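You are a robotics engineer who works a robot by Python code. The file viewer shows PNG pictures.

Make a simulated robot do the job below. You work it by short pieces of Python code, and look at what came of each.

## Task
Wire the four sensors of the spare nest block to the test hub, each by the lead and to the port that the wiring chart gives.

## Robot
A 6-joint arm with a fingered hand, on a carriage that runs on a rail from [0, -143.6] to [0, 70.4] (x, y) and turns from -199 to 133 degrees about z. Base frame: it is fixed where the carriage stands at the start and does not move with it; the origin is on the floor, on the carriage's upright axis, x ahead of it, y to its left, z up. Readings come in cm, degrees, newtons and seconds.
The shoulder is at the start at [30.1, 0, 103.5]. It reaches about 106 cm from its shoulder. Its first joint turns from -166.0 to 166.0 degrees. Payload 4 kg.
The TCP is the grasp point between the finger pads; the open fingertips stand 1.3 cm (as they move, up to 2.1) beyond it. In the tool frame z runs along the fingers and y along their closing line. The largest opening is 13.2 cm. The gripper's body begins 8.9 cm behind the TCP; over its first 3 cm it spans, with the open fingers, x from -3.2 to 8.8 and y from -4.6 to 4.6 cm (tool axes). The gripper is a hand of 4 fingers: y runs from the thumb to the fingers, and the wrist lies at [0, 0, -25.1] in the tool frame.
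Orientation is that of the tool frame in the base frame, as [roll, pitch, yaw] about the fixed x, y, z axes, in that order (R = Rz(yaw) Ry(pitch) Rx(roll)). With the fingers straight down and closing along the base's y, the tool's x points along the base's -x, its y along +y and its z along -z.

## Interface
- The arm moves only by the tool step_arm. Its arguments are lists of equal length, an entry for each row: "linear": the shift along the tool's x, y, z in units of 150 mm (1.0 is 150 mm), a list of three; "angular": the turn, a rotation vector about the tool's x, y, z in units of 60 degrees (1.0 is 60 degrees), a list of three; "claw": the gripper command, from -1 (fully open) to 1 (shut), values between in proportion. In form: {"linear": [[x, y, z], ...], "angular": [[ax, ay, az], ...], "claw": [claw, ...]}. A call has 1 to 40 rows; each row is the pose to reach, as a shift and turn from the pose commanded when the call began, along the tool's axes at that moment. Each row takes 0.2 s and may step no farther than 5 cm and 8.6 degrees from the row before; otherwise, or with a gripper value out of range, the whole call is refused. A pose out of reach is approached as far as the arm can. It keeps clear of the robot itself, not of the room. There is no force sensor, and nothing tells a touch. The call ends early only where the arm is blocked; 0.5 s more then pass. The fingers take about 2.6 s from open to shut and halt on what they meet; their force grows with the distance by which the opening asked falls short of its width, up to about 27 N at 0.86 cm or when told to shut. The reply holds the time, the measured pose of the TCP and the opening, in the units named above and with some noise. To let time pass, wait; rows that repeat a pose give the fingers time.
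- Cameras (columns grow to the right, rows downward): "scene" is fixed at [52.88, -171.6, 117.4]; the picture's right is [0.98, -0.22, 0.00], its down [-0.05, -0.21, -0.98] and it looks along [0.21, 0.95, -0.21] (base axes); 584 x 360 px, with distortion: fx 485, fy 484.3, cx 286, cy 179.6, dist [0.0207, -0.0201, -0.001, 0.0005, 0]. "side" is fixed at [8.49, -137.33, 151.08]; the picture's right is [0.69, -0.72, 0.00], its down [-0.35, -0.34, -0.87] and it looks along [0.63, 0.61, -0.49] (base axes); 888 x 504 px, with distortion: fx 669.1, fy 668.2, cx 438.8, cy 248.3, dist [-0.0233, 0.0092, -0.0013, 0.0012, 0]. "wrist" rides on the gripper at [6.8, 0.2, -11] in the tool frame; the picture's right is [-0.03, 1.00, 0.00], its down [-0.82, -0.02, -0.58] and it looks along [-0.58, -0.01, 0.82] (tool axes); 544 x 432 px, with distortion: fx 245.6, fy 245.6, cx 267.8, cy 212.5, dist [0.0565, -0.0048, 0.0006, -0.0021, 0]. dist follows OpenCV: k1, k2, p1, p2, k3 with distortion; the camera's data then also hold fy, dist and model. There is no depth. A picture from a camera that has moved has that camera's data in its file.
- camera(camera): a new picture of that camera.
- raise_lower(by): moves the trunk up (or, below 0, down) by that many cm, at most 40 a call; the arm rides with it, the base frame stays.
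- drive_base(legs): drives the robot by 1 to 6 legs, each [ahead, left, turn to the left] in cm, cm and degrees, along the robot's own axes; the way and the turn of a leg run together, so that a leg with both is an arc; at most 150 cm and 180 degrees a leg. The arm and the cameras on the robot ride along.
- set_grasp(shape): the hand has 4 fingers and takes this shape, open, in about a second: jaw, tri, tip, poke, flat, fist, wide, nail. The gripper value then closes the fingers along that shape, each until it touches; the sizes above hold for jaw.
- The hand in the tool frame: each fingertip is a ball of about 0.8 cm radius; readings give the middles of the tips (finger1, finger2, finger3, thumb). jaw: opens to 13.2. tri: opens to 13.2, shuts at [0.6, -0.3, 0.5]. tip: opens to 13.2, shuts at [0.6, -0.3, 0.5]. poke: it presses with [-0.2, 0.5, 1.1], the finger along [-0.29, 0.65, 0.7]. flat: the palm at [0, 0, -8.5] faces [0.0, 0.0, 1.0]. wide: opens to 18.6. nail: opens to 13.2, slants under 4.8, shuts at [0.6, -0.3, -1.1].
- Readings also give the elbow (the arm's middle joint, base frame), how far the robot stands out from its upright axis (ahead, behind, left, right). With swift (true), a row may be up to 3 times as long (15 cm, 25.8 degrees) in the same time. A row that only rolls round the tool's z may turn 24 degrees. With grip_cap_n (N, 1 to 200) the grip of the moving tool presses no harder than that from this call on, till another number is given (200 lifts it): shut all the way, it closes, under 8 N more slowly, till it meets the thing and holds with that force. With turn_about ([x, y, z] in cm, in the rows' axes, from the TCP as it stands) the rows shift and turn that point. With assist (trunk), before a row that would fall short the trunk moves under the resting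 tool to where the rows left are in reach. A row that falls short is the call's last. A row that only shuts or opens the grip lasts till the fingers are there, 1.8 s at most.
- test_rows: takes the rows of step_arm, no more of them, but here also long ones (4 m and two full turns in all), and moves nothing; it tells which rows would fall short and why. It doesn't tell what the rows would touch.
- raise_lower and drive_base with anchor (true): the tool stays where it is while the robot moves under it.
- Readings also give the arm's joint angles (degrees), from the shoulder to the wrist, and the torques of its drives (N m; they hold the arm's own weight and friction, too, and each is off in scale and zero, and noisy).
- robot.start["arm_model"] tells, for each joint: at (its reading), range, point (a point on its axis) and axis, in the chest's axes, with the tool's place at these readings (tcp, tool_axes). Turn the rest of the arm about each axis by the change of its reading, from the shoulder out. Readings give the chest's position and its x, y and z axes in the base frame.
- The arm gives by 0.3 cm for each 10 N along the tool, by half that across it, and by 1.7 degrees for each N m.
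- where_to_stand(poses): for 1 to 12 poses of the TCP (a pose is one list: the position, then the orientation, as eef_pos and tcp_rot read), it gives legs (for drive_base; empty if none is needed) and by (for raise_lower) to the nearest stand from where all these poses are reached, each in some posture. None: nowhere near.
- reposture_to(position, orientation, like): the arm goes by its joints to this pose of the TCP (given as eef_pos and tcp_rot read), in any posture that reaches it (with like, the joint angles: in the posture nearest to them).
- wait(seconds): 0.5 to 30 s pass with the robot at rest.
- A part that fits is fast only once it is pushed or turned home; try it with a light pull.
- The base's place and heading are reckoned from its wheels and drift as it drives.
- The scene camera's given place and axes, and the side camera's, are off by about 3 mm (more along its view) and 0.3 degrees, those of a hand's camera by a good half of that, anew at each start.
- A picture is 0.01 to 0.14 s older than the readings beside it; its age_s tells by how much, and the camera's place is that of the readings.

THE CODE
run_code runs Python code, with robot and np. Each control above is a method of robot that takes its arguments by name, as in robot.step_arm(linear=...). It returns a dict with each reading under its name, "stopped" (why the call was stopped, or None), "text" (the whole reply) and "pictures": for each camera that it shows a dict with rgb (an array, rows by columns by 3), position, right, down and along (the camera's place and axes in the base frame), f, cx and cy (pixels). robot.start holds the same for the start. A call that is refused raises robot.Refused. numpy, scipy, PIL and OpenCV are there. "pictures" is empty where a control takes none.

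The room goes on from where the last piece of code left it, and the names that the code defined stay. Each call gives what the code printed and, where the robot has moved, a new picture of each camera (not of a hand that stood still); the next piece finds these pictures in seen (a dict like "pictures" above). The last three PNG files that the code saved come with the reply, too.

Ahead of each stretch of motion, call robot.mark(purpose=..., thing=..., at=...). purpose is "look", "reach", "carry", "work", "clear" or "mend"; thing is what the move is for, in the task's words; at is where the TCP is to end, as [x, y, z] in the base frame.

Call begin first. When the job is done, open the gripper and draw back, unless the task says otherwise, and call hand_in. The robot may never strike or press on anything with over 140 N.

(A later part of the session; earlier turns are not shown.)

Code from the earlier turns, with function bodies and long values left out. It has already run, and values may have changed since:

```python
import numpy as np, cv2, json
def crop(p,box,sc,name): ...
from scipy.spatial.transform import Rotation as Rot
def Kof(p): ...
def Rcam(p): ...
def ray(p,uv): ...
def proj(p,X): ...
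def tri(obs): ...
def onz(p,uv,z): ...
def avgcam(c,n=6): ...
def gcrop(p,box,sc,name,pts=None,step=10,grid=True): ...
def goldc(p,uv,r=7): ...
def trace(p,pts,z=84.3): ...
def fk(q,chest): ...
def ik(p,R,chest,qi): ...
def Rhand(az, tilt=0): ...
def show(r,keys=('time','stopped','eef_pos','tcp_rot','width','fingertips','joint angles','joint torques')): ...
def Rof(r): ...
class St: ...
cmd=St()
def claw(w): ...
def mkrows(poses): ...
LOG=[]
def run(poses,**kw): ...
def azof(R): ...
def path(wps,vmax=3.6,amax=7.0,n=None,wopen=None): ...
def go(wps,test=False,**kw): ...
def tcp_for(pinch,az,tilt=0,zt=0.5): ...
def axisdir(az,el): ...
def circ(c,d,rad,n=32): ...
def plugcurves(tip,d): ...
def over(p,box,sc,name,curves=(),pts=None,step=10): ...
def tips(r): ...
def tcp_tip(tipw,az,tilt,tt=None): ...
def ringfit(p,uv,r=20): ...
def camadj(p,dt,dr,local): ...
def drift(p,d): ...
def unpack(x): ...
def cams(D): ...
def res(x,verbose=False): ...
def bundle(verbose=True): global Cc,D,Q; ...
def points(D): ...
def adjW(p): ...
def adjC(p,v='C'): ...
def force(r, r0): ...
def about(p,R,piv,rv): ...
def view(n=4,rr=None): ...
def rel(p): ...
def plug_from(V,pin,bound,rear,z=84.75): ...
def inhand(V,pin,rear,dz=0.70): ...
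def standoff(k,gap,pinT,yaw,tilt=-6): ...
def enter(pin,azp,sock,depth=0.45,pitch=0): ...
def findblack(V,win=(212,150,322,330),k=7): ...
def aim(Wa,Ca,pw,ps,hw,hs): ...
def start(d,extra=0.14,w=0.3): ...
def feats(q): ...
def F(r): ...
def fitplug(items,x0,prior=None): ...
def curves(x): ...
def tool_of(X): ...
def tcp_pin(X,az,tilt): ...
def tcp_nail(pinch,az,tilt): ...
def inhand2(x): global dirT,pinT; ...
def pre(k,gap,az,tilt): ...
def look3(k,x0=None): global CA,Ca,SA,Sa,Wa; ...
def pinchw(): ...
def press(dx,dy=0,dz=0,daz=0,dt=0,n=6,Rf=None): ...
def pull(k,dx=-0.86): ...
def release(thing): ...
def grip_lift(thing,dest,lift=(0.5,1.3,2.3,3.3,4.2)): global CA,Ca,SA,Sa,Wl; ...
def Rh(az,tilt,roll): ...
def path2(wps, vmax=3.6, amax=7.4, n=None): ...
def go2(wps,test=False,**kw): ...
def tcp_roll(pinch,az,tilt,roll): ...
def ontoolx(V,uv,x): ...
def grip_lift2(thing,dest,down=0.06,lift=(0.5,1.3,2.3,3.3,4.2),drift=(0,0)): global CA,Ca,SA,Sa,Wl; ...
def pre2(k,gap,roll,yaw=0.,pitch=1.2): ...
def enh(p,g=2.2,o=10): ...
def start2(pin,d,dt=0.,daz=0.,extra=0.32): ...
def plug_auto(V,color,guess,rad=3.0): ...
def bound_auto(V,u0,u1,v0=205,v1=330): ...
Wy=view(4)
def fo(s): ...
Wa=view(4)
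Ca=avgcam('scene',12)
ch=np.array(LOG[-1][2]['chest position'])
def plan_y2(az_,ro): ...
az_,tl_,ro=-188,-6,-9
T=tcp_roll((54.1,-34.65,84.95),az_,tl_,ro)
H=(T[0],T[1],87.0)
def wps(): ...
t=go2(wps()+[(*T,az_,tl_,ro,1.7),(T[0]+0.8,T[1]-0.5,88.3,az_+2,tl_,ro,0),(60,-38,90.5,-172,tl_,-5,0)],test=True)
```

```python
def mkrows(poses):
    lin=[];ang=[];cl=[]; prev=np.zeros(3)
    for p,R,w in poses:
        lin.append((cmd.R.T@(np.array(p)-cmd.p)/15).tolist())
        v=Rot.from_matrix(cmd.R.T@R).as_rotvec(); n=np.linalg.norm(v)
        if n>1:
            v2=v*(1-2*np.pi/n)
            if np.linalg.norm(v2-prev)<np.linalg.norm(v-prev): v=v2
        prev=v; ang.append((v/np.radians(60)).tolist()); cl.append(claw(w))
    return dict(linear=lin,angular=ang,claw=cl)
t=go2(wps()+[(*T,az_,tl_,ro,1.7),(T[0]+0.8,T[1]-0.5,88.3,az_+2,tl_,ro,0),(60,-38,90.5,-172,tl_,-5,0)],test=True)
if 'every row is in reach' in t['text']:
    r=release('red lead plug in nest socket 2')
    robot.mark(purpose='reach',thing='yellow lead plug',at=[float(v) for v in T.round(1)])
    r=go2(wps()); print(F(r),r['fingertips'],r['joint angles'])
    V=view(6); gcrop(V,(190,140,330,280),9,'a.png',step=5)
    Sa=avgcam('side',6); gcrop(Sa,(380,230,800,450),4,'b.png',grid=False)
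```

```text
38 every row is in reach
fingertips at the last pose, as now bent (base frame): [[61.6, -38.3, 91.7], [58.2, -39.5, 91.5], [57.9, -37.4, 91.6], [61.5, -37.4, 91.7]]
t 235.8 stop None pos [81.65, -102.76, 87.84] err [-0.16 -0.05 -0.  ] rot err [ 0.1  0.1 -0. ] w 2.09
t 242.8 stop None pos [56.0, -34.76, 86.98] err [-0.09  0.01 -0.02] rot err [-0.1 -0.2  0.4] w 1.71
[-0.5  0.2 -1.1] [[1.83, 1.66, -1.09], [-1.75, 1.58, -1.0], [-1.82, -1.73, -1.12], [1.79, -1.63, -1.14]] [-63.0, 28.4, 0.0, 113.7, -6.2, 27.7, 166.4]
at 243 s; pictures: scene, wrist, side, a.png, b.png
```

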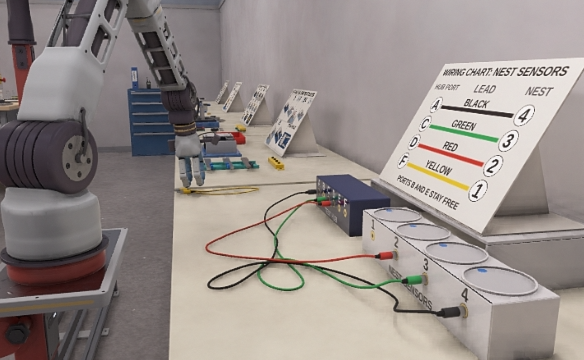

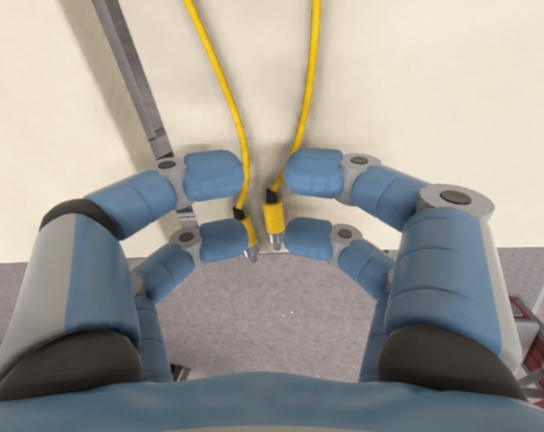

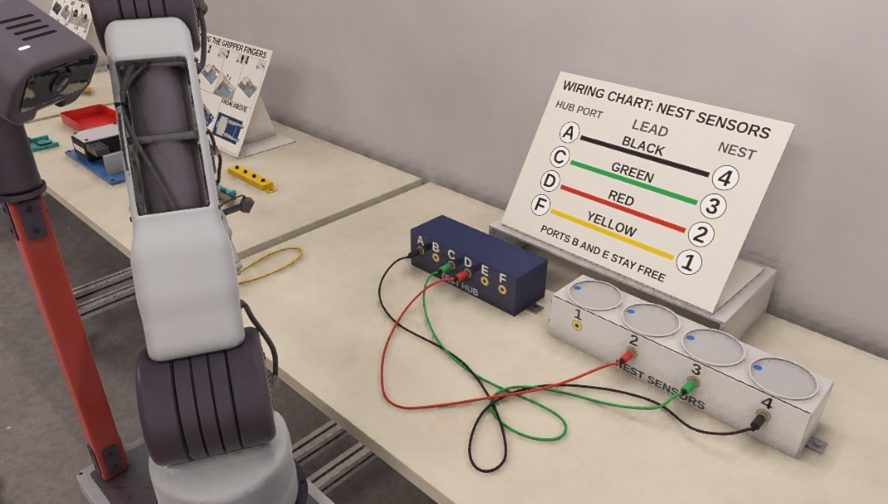

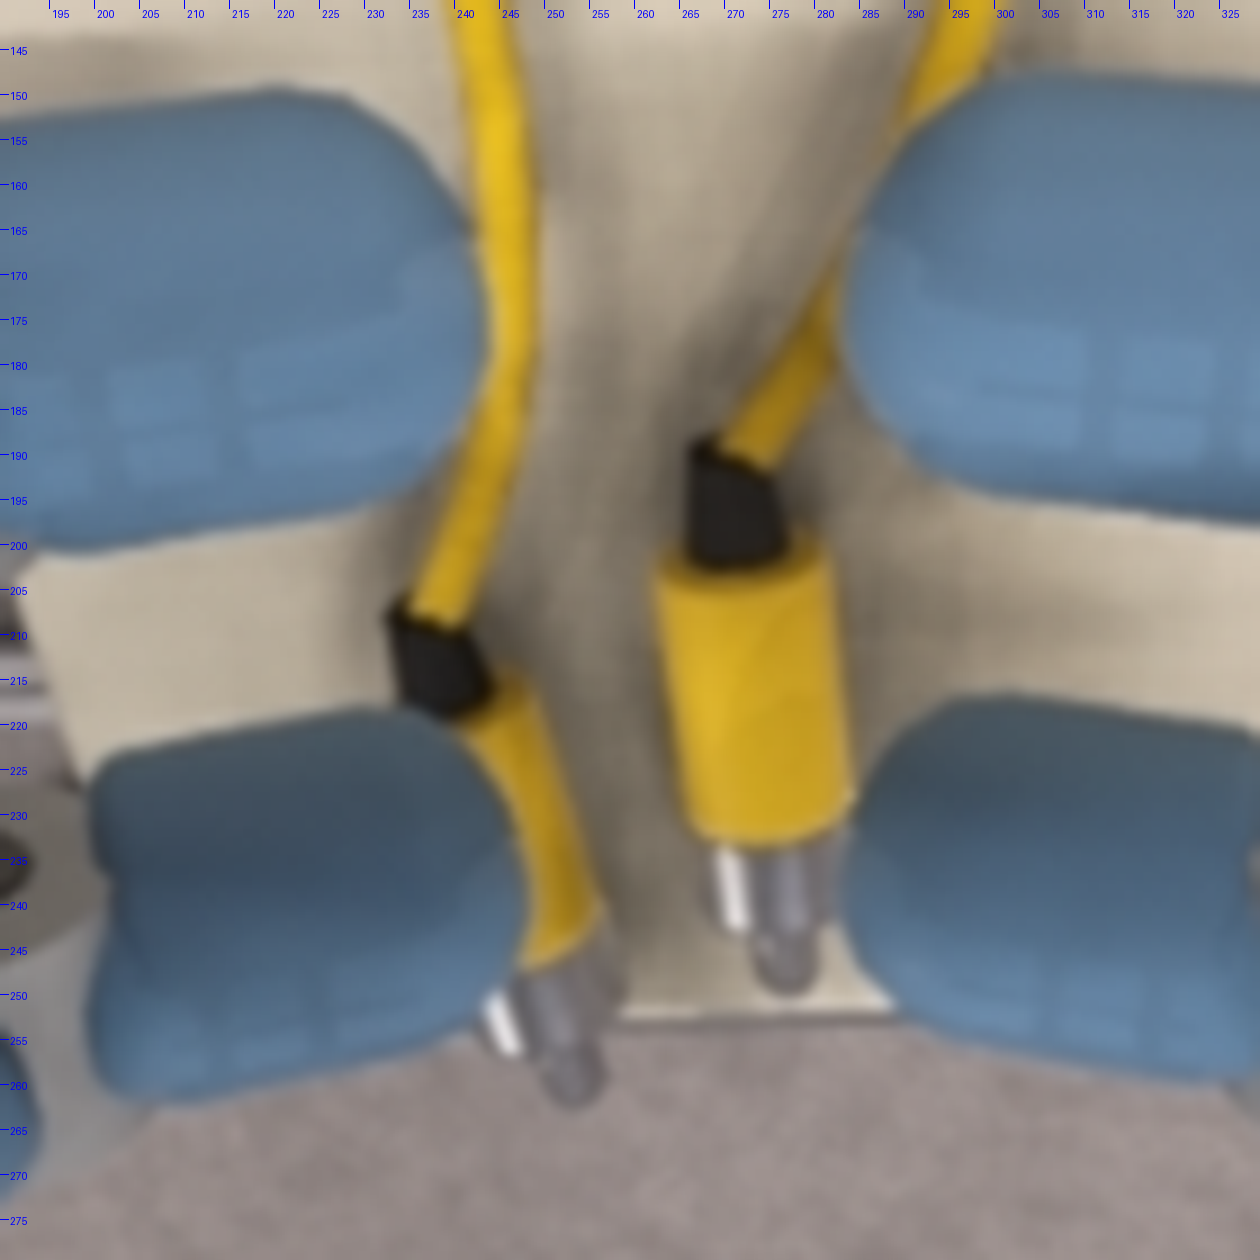

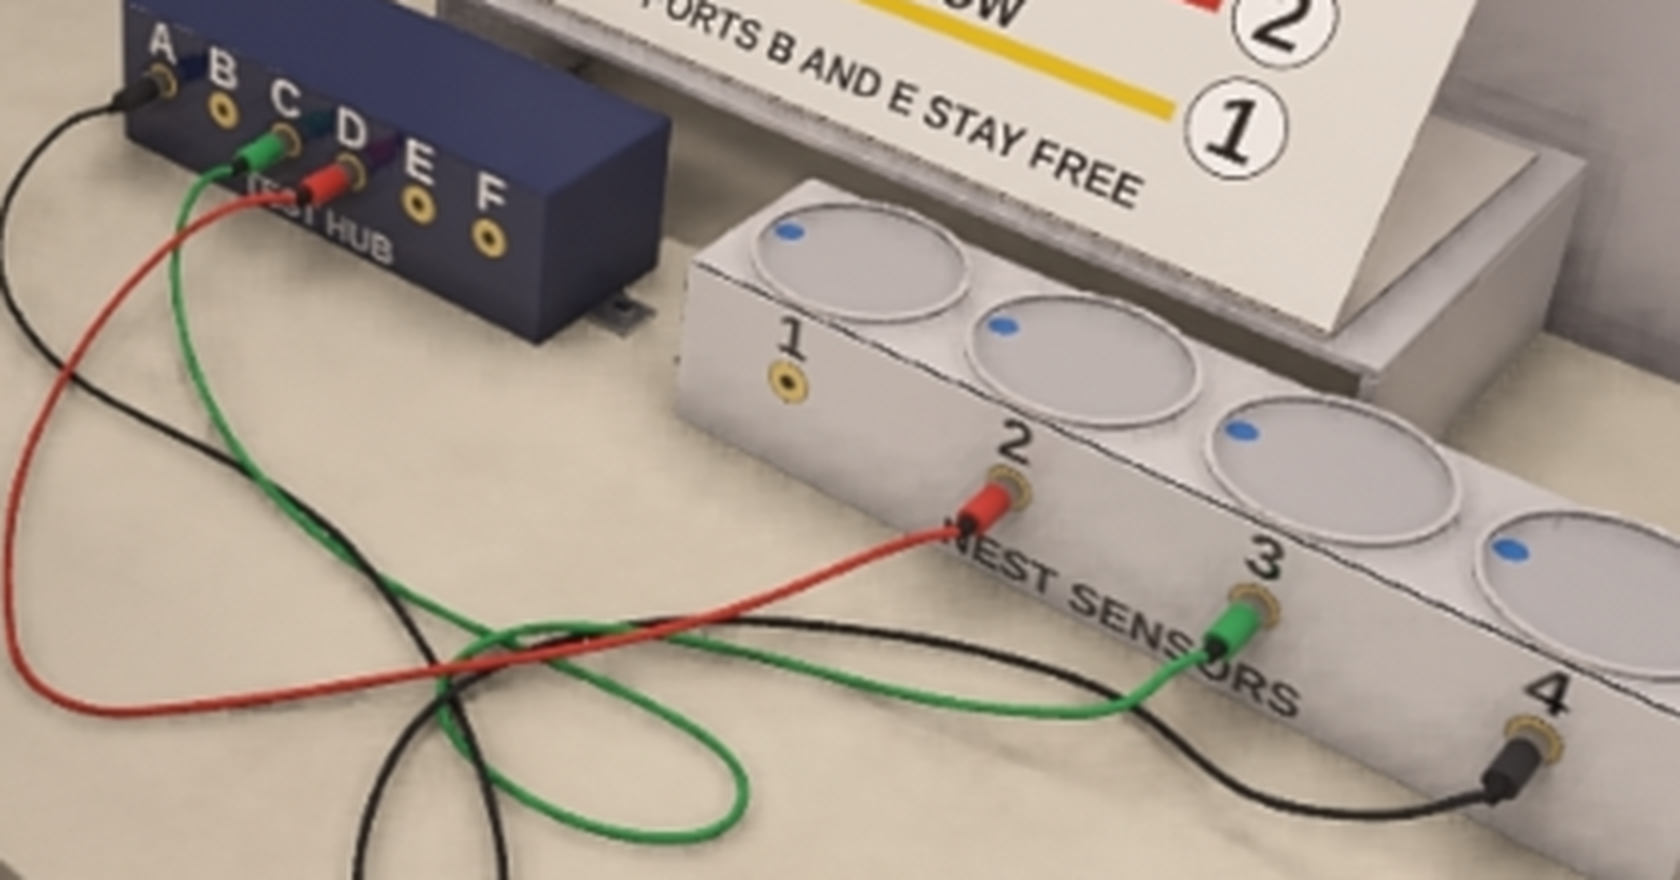

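```python
pr=lambda x:[(x[2]-84.95)/.01,x[4]/.1]
y2=fitplug([(V,'pin',(277,246.7),.5),(V,'tailc',(270.6,190),.5),(V,'bound',(274.5,233.3),.5),(V,'rear',(272.2,205),.7)],np.array([51.3,-34.5,84.95,177,0.]),pr)
y1=fitplug([(V,'pin',(253.3,259),.5),(V,'tailc',(236.5,208),.5),(V,'bound',(249,247),.7)],np.array([50.1,-32.4,84.95,184,0.]),pr)
ax=lambda x,s: x[:3]-axisdir(x[3],x[4])*(s-.24)
for nm,x in (('Y2',y2),('Y1',y1)): print(nm,[ax(x,s).round(2) for s in (1.8,3.0,3.85,4.55)])
cab1=np.array([onz(V,uv,z) for uv,z in [((238,206),84.95),((241.5,196),84.87),((245,184),84.78),((246,170),84.68),((244.5,155),84.6),((242,140),84.55)]]); print(cab1.round(2))
cab2=np.array([onz(V,uv,z) for uv,z in [((273,189),84.95),((280,178),84.85),((290,158),84.7),((297,141),84.6)]]); print(cab2.round(2))
def surf(x):
    P_=[]
    for s0,s1,r0_,r1_ in [(0.9,1.8,.64,.64),(1.8,3.85,.6,.6),(3.85,4.55,.34,.27)]:
        for f in np.linspace(0,1,9): P_.append(circ(ax(x,s0+(s1-s0)*f),axisdir(x[3],x[4]),r0_+(r1_-r0_)*f,40))
    return np.vstack(P_)
S1=surf(y1); C1=np.vstack([np.linspace(a,b,6) for a,b in zip(cab1[:-1],cab1[1:])])
def segd(P_,a,b):
    t=np.clip((P_-a)@(b-a)/((b-a)@(b-a)),0,1); return np.linalg.norm(P_-(a+t[:,None]*(b-a)),axis=1)
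def clear(T,az_,tl_,ro,half,rad=0.78):
    R=Rh(az_,tl_,ro); o=T+np.array([-0.08,0,0.12+0.3])   # lifted so that a tip ball of this radius stands on the bench at touch
    a=o+R@np.array([-1.8,-half,-1.08]); b=o+R@np.array([-1.8,-half-2.05,-1.95])
    lo=o+R@np.array([-1.8,half,-1.08])
    return round(segd(S1,a,b).min()-rad,2),round(segd(C1,a,b).min()-rad-.19,2),round(segd(surf(y2),a,b).min()-rad,2),'low tip over bench',round(lo[2]-rad-84.33,2)
for s in (3.0,3.15,3.3):
  for az_,ro in [(-188,-7),(-188,-9),(-190,-8),(-190,-10)]:
    T=tcp_roll(ax(y2,s)+[0,-0.08,0],az_,-6,ro); T[2]=83.85-1.8*(np.sin(np.radians(8))-np.sin(np.radians(6)))+1.66*np.sin(np.radians(-ro))
    print(s,az_,ro,T.round(2),clear(T,az_,-6,ro,1.7))
```

```text
pin [ 51.06 -34.44  84.95] az 177.0 pitch -0.0 res [ 0.   1.1  0.1 -0.2  0.3  0.7 -0.1 -0.1]
pin [ 50.03 -32.55  84.95] az 184.1 pitch -0.0 res [ 0.1  1.4 -0.1 -0.8  0.5 -0.1 -0.1]
Y2 [array([ 52.61, -34.52,  84.95]), array([ 53.81, -34.58,  84.95]), array([ 54.66, -34.62,  84.95]), array([ 55.36, -34.66,  84.95])]
Y1 [array([ 51.59, -32.44,  84.95]), array([ 52.78, -32.35,  84.95]), array([ 53.63, -32.29,  84.95]), array([ 54.33, -32.24,  84.95])]
[[ 54.44 -32.37  84.95]
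 [ 55.08 -32.72  84.87]
 [ 55.82 -33.09  84.78]
 [ 56.67 -33.31  84.68]
 [ 57.55 -33.38  84.6 ]
 [ 58.41 -33.4   84.55]]
[[ 55.4  -34.81  84.95]
 [ 56.02 -35.31  84.85]
 [ 57.11 -36.02  84.7 ]
 [ 57.98 -36.5   84.6 ]]
3.0 -188 -7 [ 55.79 -34.81  83.99] (np.float64(-0.31), np.float64(-0.11), np.float64(0.32), 'low tip over bench', np.float64(-0.03))
3.0 -188 -9 [ 55.8  -34.78  84.05] (np.float64(-0.25), np.float64(-0.01), np.float64(0.35), 'low tip over bench', np.float64(-0.03))
3.0 -190 -8 [ 55.79 -34.87  84.02] (np.float64(-0.23), np.float64(-0.08), np.float64(0.33), 'low tip over bench', np.float64(-0.03))
3.0 -190 -10 [ 55.8  -34.84  84.08] (np.float64(-0.17), np.float64(0.03), np.float64(0.37), 'low tip over bench', np.float64(-0.04))
3.15 -188 -7 [ 55.94 -34.82  83.99] (np.float64(-0.22), np.float64(-0.16), np.float64(0.31), 'low tip over bench', np.float64(-0.03))
3.15 -188 -9 [ 55.95 -34.79  84.05] (np.float64(-0.13), np.float64(-0.05), np.float64(0.35), 'low tip over bench', np.float64(-0.03))
3.15 -190 -8 [ 55.94 -34.87  84.02] (np.float64(-0.15), np.float64(-0.11), np.float64(0.32), 'low tip over bench', np.float64(-0.03))
3.15 -190 -10 [ 55.95 -34.84  84.08] (np.float64(-0.05), np.float64(-0.01), np.float64(0.36), 'low tip over bench', np.float64(-0.04))
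3.3 -188 -7 [ 56.09 -34.83  83.99] (np.float64(-0.19), np.float64(-0.18), np.float64(0.32), 'low tip over bench', np.float64(-0.03))
3.3 -188 -9 [ 56.1  -34.8   84.05] (np.float64(-0.08), np.float64(-0.07), np.float64(0.35), 'low tip over bench', np.float64(-0.03))
3.3 -190 -8 [ 56.09 -34.88  84.02] (np.float64(-0.12), np.float64(-0.13), np.float64(0.33), 'low tip over bench', np.float64(-0.03))
3.3 -190 -10 [ 56.1  -34.85  84.08] (np.float64(-0.02), np.float64(-0.03), np.float64(0.36), 'low tip over bench', np.float64(-0.04))
at 243 s; pictures: none, as the robot has not moved
```

```python
az_,tl_,ro=-189.5,-6,-10
T=tcp_roll(ax(y2,3.2)+[0,-0.24,0],az_,tl_,ro); T[2]=84.14; print(T,clear(T,az_,tl_,ro,1.7))
wp=[(T[0],T[1],85.8,az_,tl_,ro,1.7),(*T,az_,tl_,ro,1.7)]
t=go2(wp,test=True,vmax=0.9)
if 'every row is in reach' in t['text']:
    r=go2(wp,vmax=0.9); print(F(r),r['fingertips'],r['joint angles'])
    V2=view(3); gcrop(V2,(190,160,330,300),8,'a.png',step=5,pts=proj(V2,np.array([y1[:3],ax(y1,4.55),y2[:3],ax(y2,4.55)])))
```

```text
[ 55.99713483 -34.98879351  84.14      ] (np.float64(0.07), np.float64(0.13), np.float64(0.25), 'low tip over bench', np.float64(0.03))
6 every row is in reach
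fingertips at the last pose, as now bent (base frame): [[57.3, -37.1, 85.1], [53.7, -36.4, 84.8], [54.3, -33.2, 85.4], [57.8, -34.0, 85.7]]
t 244.3 stop None pos [55.97, -34.94, 84.13] err [-0.03  0.05 -0.01] rot err [0.  0.3 0.3] w 1.71
[ 0.5  0.2 -2.9] [[1.83, 1.66, -1.09], [-1.75, 1.58, -1.0], [-1.82, -1.73, -1.12], [1.79, -1.63, -1.14]] [-62.7, 30.8, 0.0, 115.4, -6.2, 22.8, 167.8]
at 244 s; pictures: scene, wrist, side, a.png
```

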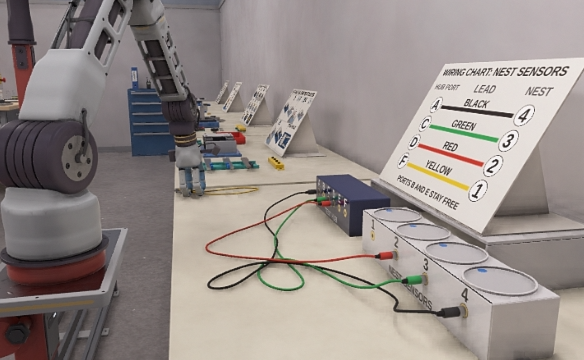

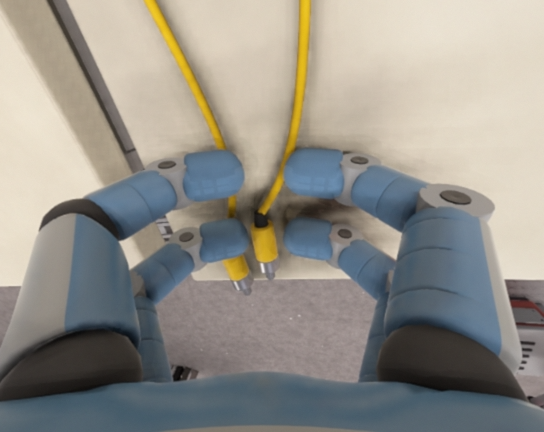

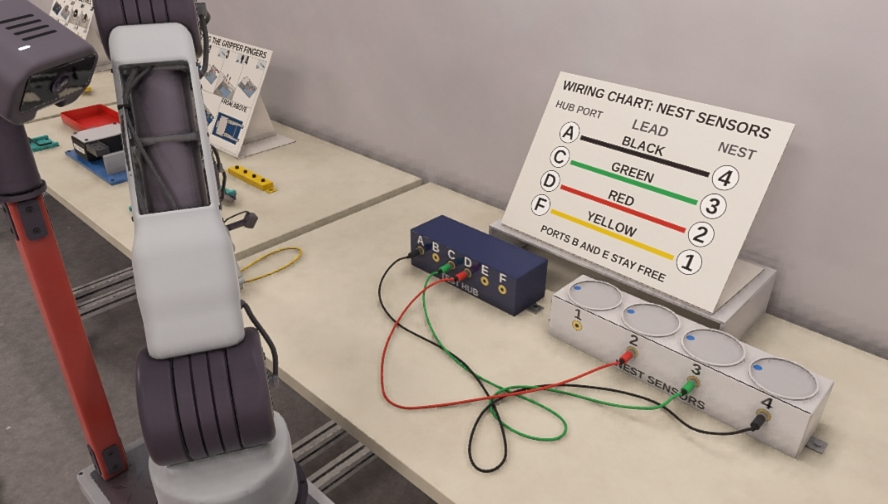

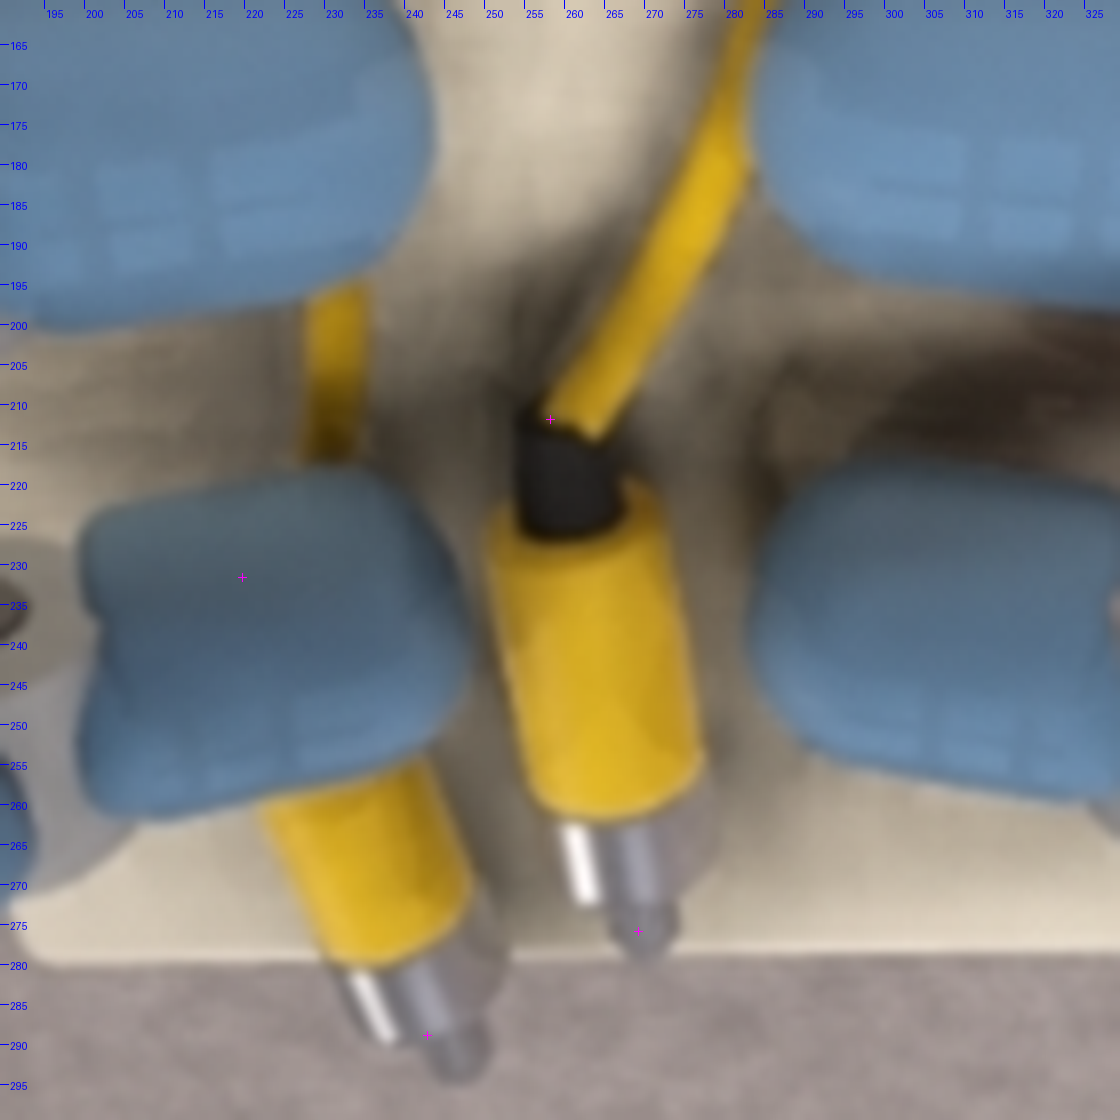

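```python
r=run([(cmd.p-np.array([0,0,0.03]),cmd.R,0.0)],grip_cap_n=5); print(F(r),r['fingertips'])
Va=view(2); ft=r['fingertips']; gap=ft[1][1]-ft[2][1]; print(gap)
gcrop(Va,(190,160,330,300),6,'a.png',step=5)
if 2.0<gap<2.85:
    robot.mark(purpose='carry',thing='yellow lead plug to hub port F',at=[81.5,-77.7,87.6])
    piv=cmd.p+cmd.R@np.array([-1.8,0,-1.1])
    def at(piv,az,tl,ro): return tuple(piv-Rh(az,tl,ro)@np.array([-1.8,0,-1.1]))+(az,tl,ro,0.0)
    r=go2([at(piv+[0.1,-1.0,0.15],-188.5,-6,-8),at(piv+[0.5,-3.1,0.1],-185,-6,0)],vmax=0.9); print(F(r),r['fingertips'])
    Vb=view(3); gcrop(Vb,(150,160,330,310),6,'b.png',step=5); print(cmd.p)
```

```text
t 246.0 stop None pos [55.96, -34.95, 84.11] err [-0.04  0.04  0.  ] rot err [-0.   0.2  0.4] w 0.02
[-0.2 -0.5 -2.7] [[1.76, 0.53, -0.73], [-1.82, 1.29, -1.04], [-1.81, -1.4, -1.09], [1.85, -0.62, -0.78]]
2.69
t 248.0 stop None pos [56.45, -38.24, 84.31] err [-0.04 -0.14  0.11] rot err [0.4 0.2 0.1] w 0.02
[ 0.2 -0.5 -1. ] [[1.77, 0.54, -0.8], [-1.81, 1.07, -1.11], [-1.82, -1.17, -1.1], [1.8, -0.61, -1.03]]
[ 56.49005178 -38.0955374   84.19623852]
at 248 s; pictures: scene, wrist, side, a.png, b.png
```

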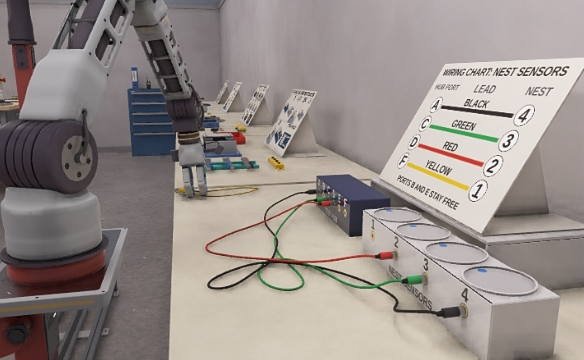

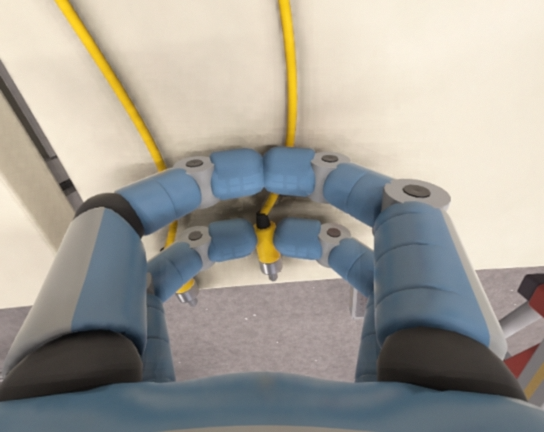

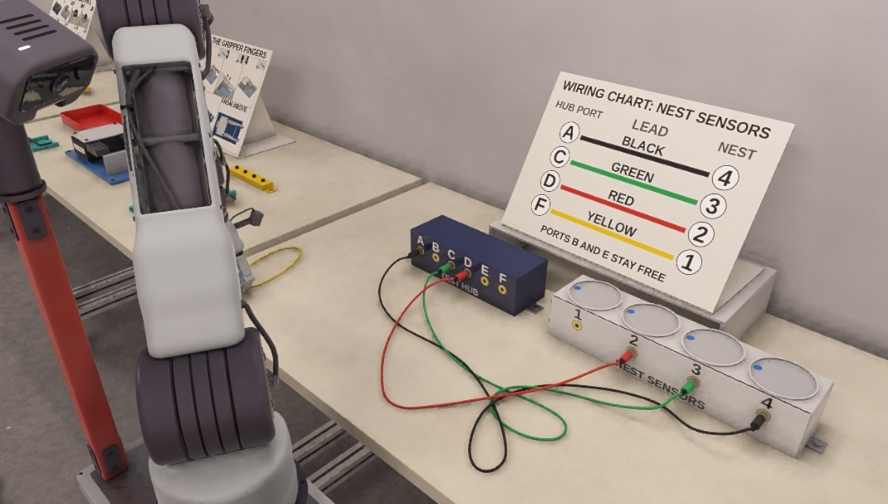

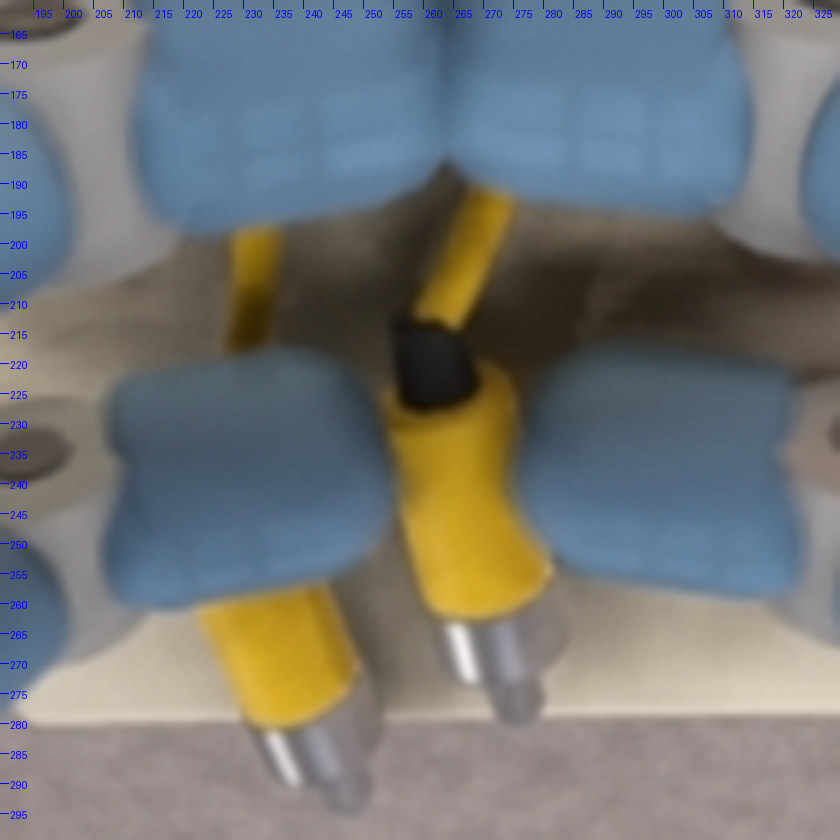

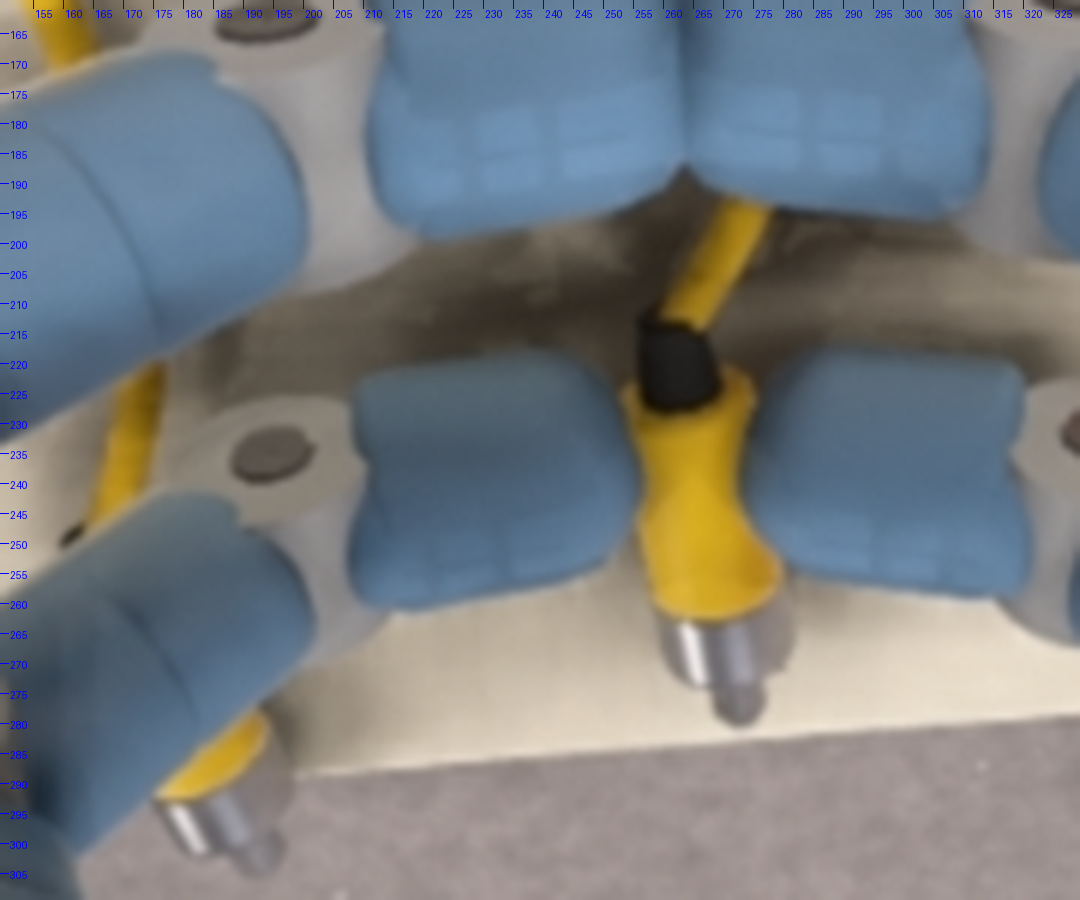

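```python
p0=cmd.p.copy()
r=run([(np.r_[p0[:2],z],cmd.R,0.0) for z in (84.0,83.85,83.74)]); print(F(r),r['fingertips'])
Vc=view(3); gcrop(Vc,(220,190,320,310),7,'a.png',step=5); gcrop(Vb,(220,190,320,310),7,'b.png',step=5)
```

```text
t 248.9 stop None pos [56.46, -38.1, 83.98] err [-0.03 -0.    0.24] rot err [ 0.5  0.3 -0. ] w 0.02
[-0.9  0.3 -5.3] [[1.77, 0.54, -0.8], [-1.82, 1.05, -1.2], [-1.8, -1.19, -1.22], [1.8, -0.61, -1.03]]
at 249 s; pictures: scene, wrist, side, a.png, b.png
```

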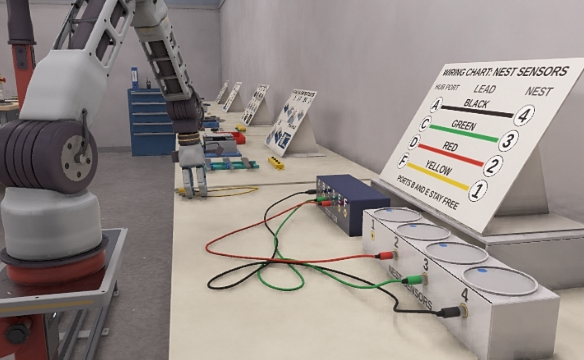

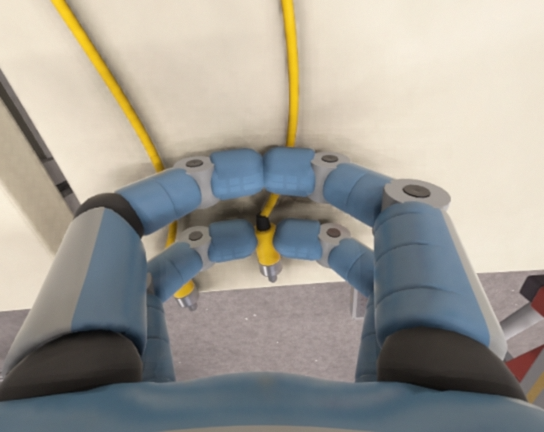

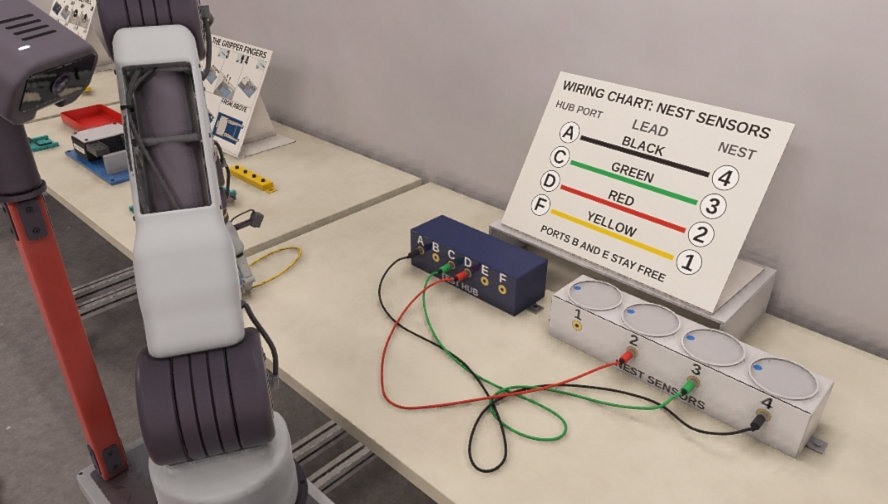

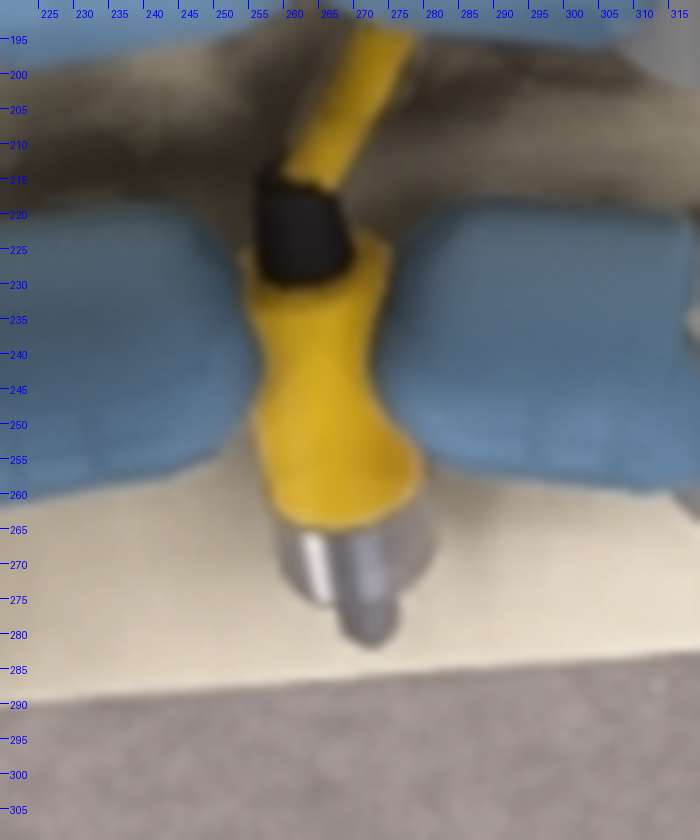

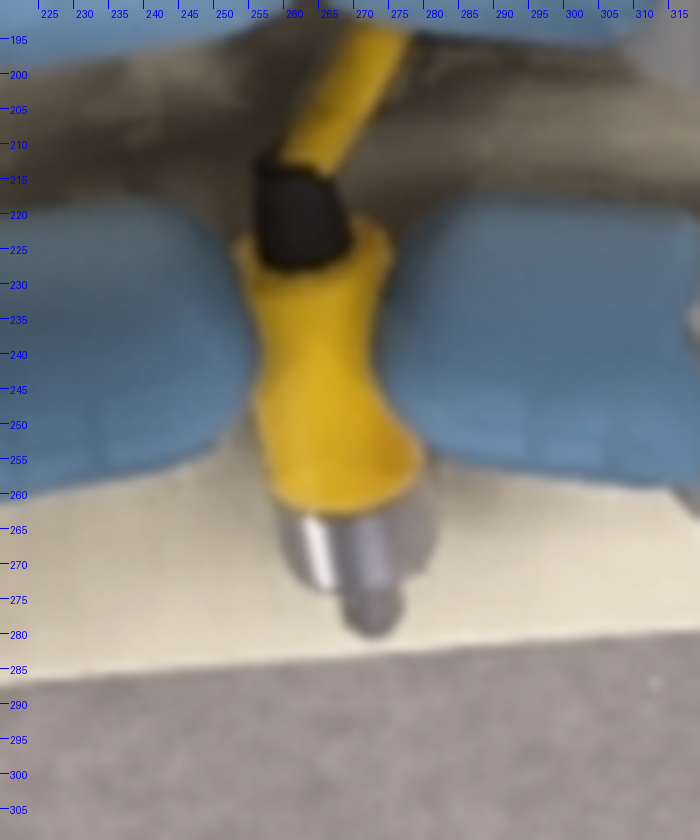

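```python
p0=cmd.p+np.array([0,0,0.08])
r=run([(p0,cmd.R,0.0)]*3,grip_cap_n=200); print(F(r),r['fingertips'])
ft=r['fingertips']; gap=ft[1][1]-ft[2][1]
if 1.8<gap<2.7:
    r=run([(p0+np.array([0.2*dz,-0.1*dz,dz]),cmd.R,0.0) for dz in (0.5,1.3,2.3,3.3,4.2)]); print(F(r),r['fingertips'],r['joint angles'])
Wl=view(4); gcrop(Wl,(220,190,320,310),7,'a.png',step=5)
Ca=avgcam('scene',12); CA=adjC(Ca); u,v=proj(CA,pinchw()).round().astype(int); gcrop(Ca,(u-22,v-14,u+26,v+18),22,'c.png',step=2)
```

```text
t 249.6 stop None pos [56.49, -38.06, 83.99] err [-0.    0.04  0.17] rot err [0.3 0.2 0. ] w 0.02
[-0.2  0.2 -4. ] [[1.84, 0.55, -0.98], [-1.82, 1.01, -1.25], [-1.78, -1.1, -1.22], [1.86, -0.56, -1.04]]
t 251.3 stop None pos [57.36, -38.57, 88.14] err [ 0.03 -0.05  0.12] rot err [ 0.4  0.2 -0.2] w 0.02
[ 0.4 -0.2 -0.5] [[1.84, 0.55, -0.98], [-1.82, 1.01, -1.25], [-1.78, -1.1, -1.22], [1.86, -0.56, -1.04]] [-60.9, 27.7, 0.0, 112.0, -8.4, 37.9, 162.5]
at 251 s; pictures: scene, wrist, side, a.png, c.png
```

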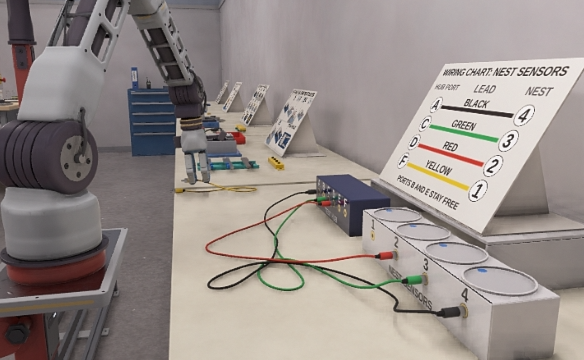

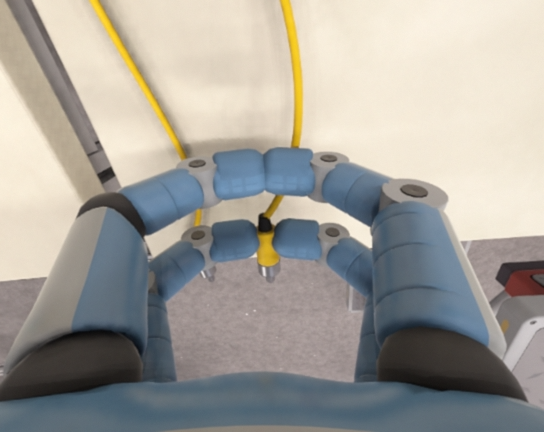

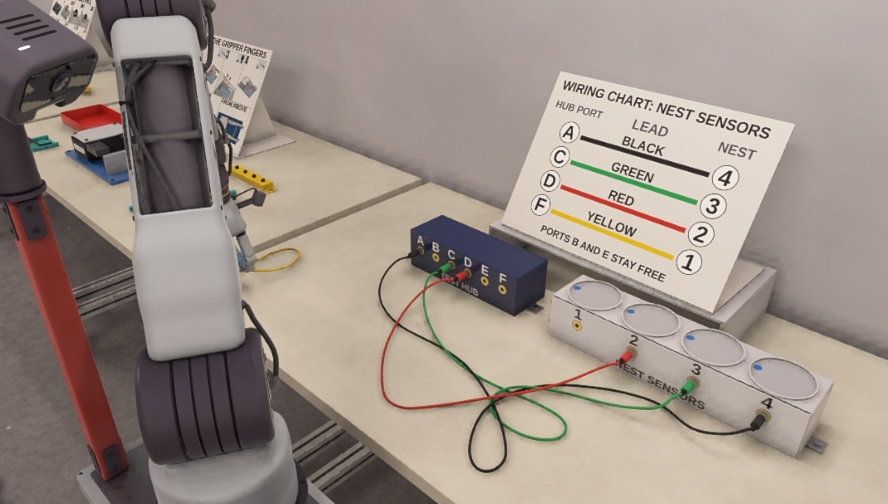

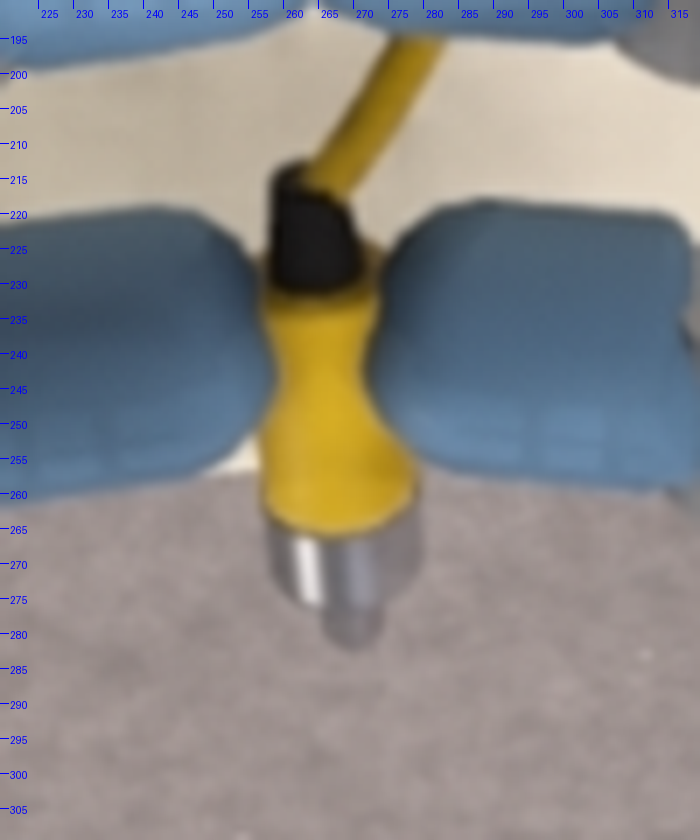

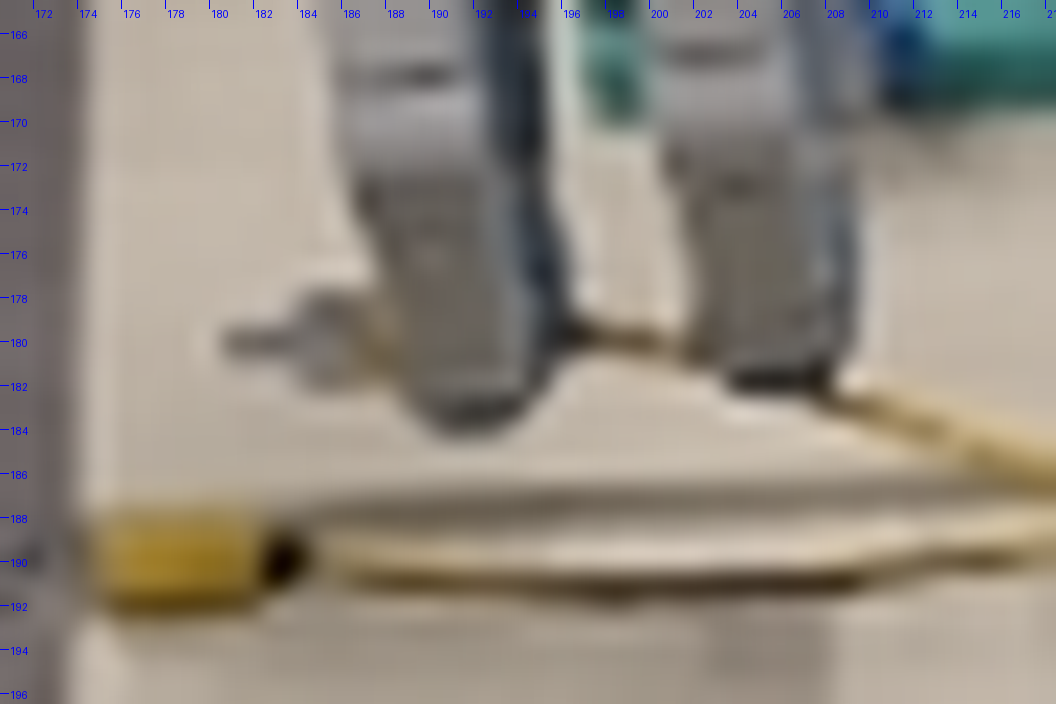

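```python
x=fitplug([(Wl,'pin',(269.8,278.3),.5),(Wl,'tailc',(263,214.7),.7),(Wl,'bound',(266.8,266),.5),(Wl,'rear',(264,234),.7),(CA,'pin',(181.4,180.1),.4),(CA,'tailc',(197.2,179.6),.5)],np.array([52.6,-38.3,89.1,-181,0.]))
inhand2(x)
G,az,tl,x0=pre2('F',0.7,0,0.3,1.2); print(G,az,tl)
wp=[(66,-41.0,88.6,-172,-6,0,0),(74.5,-47,90.8,-128,-6,0,0),(75.5,-61,93.2,-68,-6,0,0),(76,-74.5,92,-16,-6,0,0),(G[0]-1.6,G[1]+0.1,G[2]+0.35,az,tl,0,0),(*G,az,tl,0,0)]
t=go2(wp,test=True,vmax=2.2)
```

```text
pin [ 52.32 -38.22  89.02] az -181.9 pitch -0.9 res [-0.1  0.5  0.1  0.9  1.1  0.3 -0.4 -0.1 -0.1 -0.8]
pinT [-4.81  0.15 -1.44] yaw/pitch for an upright hand [3.2 4.9] axis at pinch [-1.8  -0.02 -1.18] s 3.27
[ 80.12841086 -77.60008726  87.59263987] -2.9166215607393142 -3.7384010950925477
32 every row is in reach
fingertips at the last pose, as now bent (base frame): [[78.4, -77.1, 88.7], [82.0, -76.8, 88.7], [81.9, -78.9, 88.7], [78.3, -78.1, 88.7]]
at 251 s; pictures: scene, wrist, side
```

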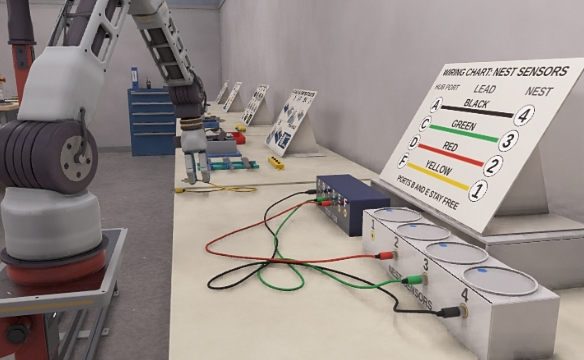

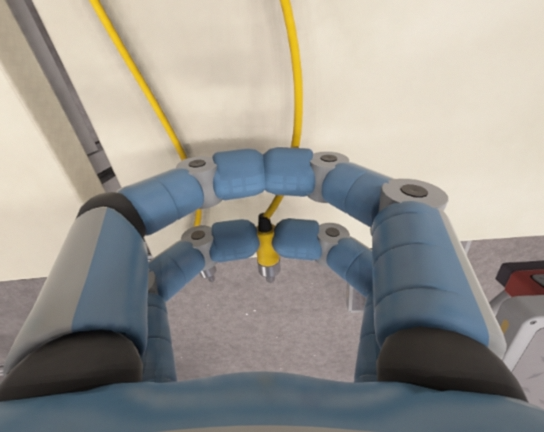

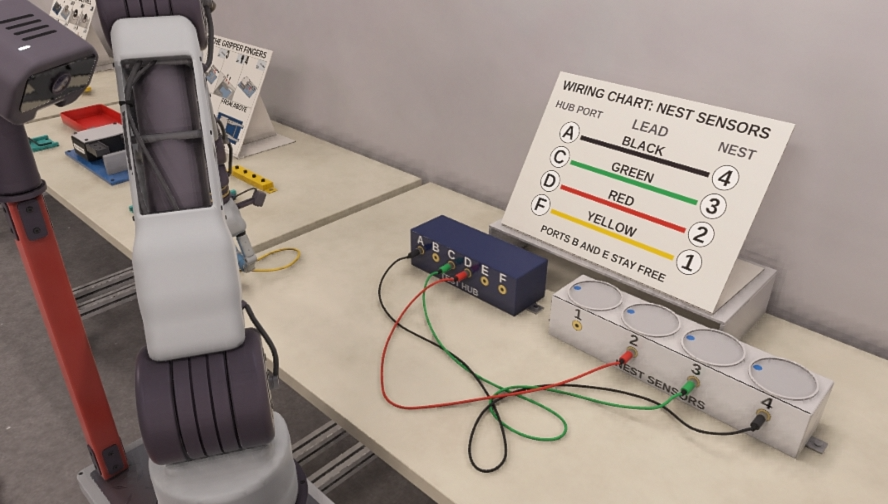

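```python
r=go2(wp,vmax=2.2); r0=r; print(F(r),r['fingertips'],r['joint angles'])
look3('F',x0)
```

```text
t 258.2 stop None pos [80.04, -77.56, 87.47] err [-0.09  0.04 -0.12] rot err [ 0.1 -0.1 -0.1] w 0.02
[ 0.2  0.  -0.4] [[1.84, 0.55, -0.98], [-1.82, 1.01, -1.25], [-1.78, -1.1, -1.22], [1.86, -0.56, -1.04]] [-5.5, 29.4, 0.0, 109.9, 0.9, 44.4, -82.2]
predicted in wrist: pin [270.3 279. ] socket [271.4 290.2]
at 258 s; pictures: scene, wrist, side, a.png, b.png, c.png
```

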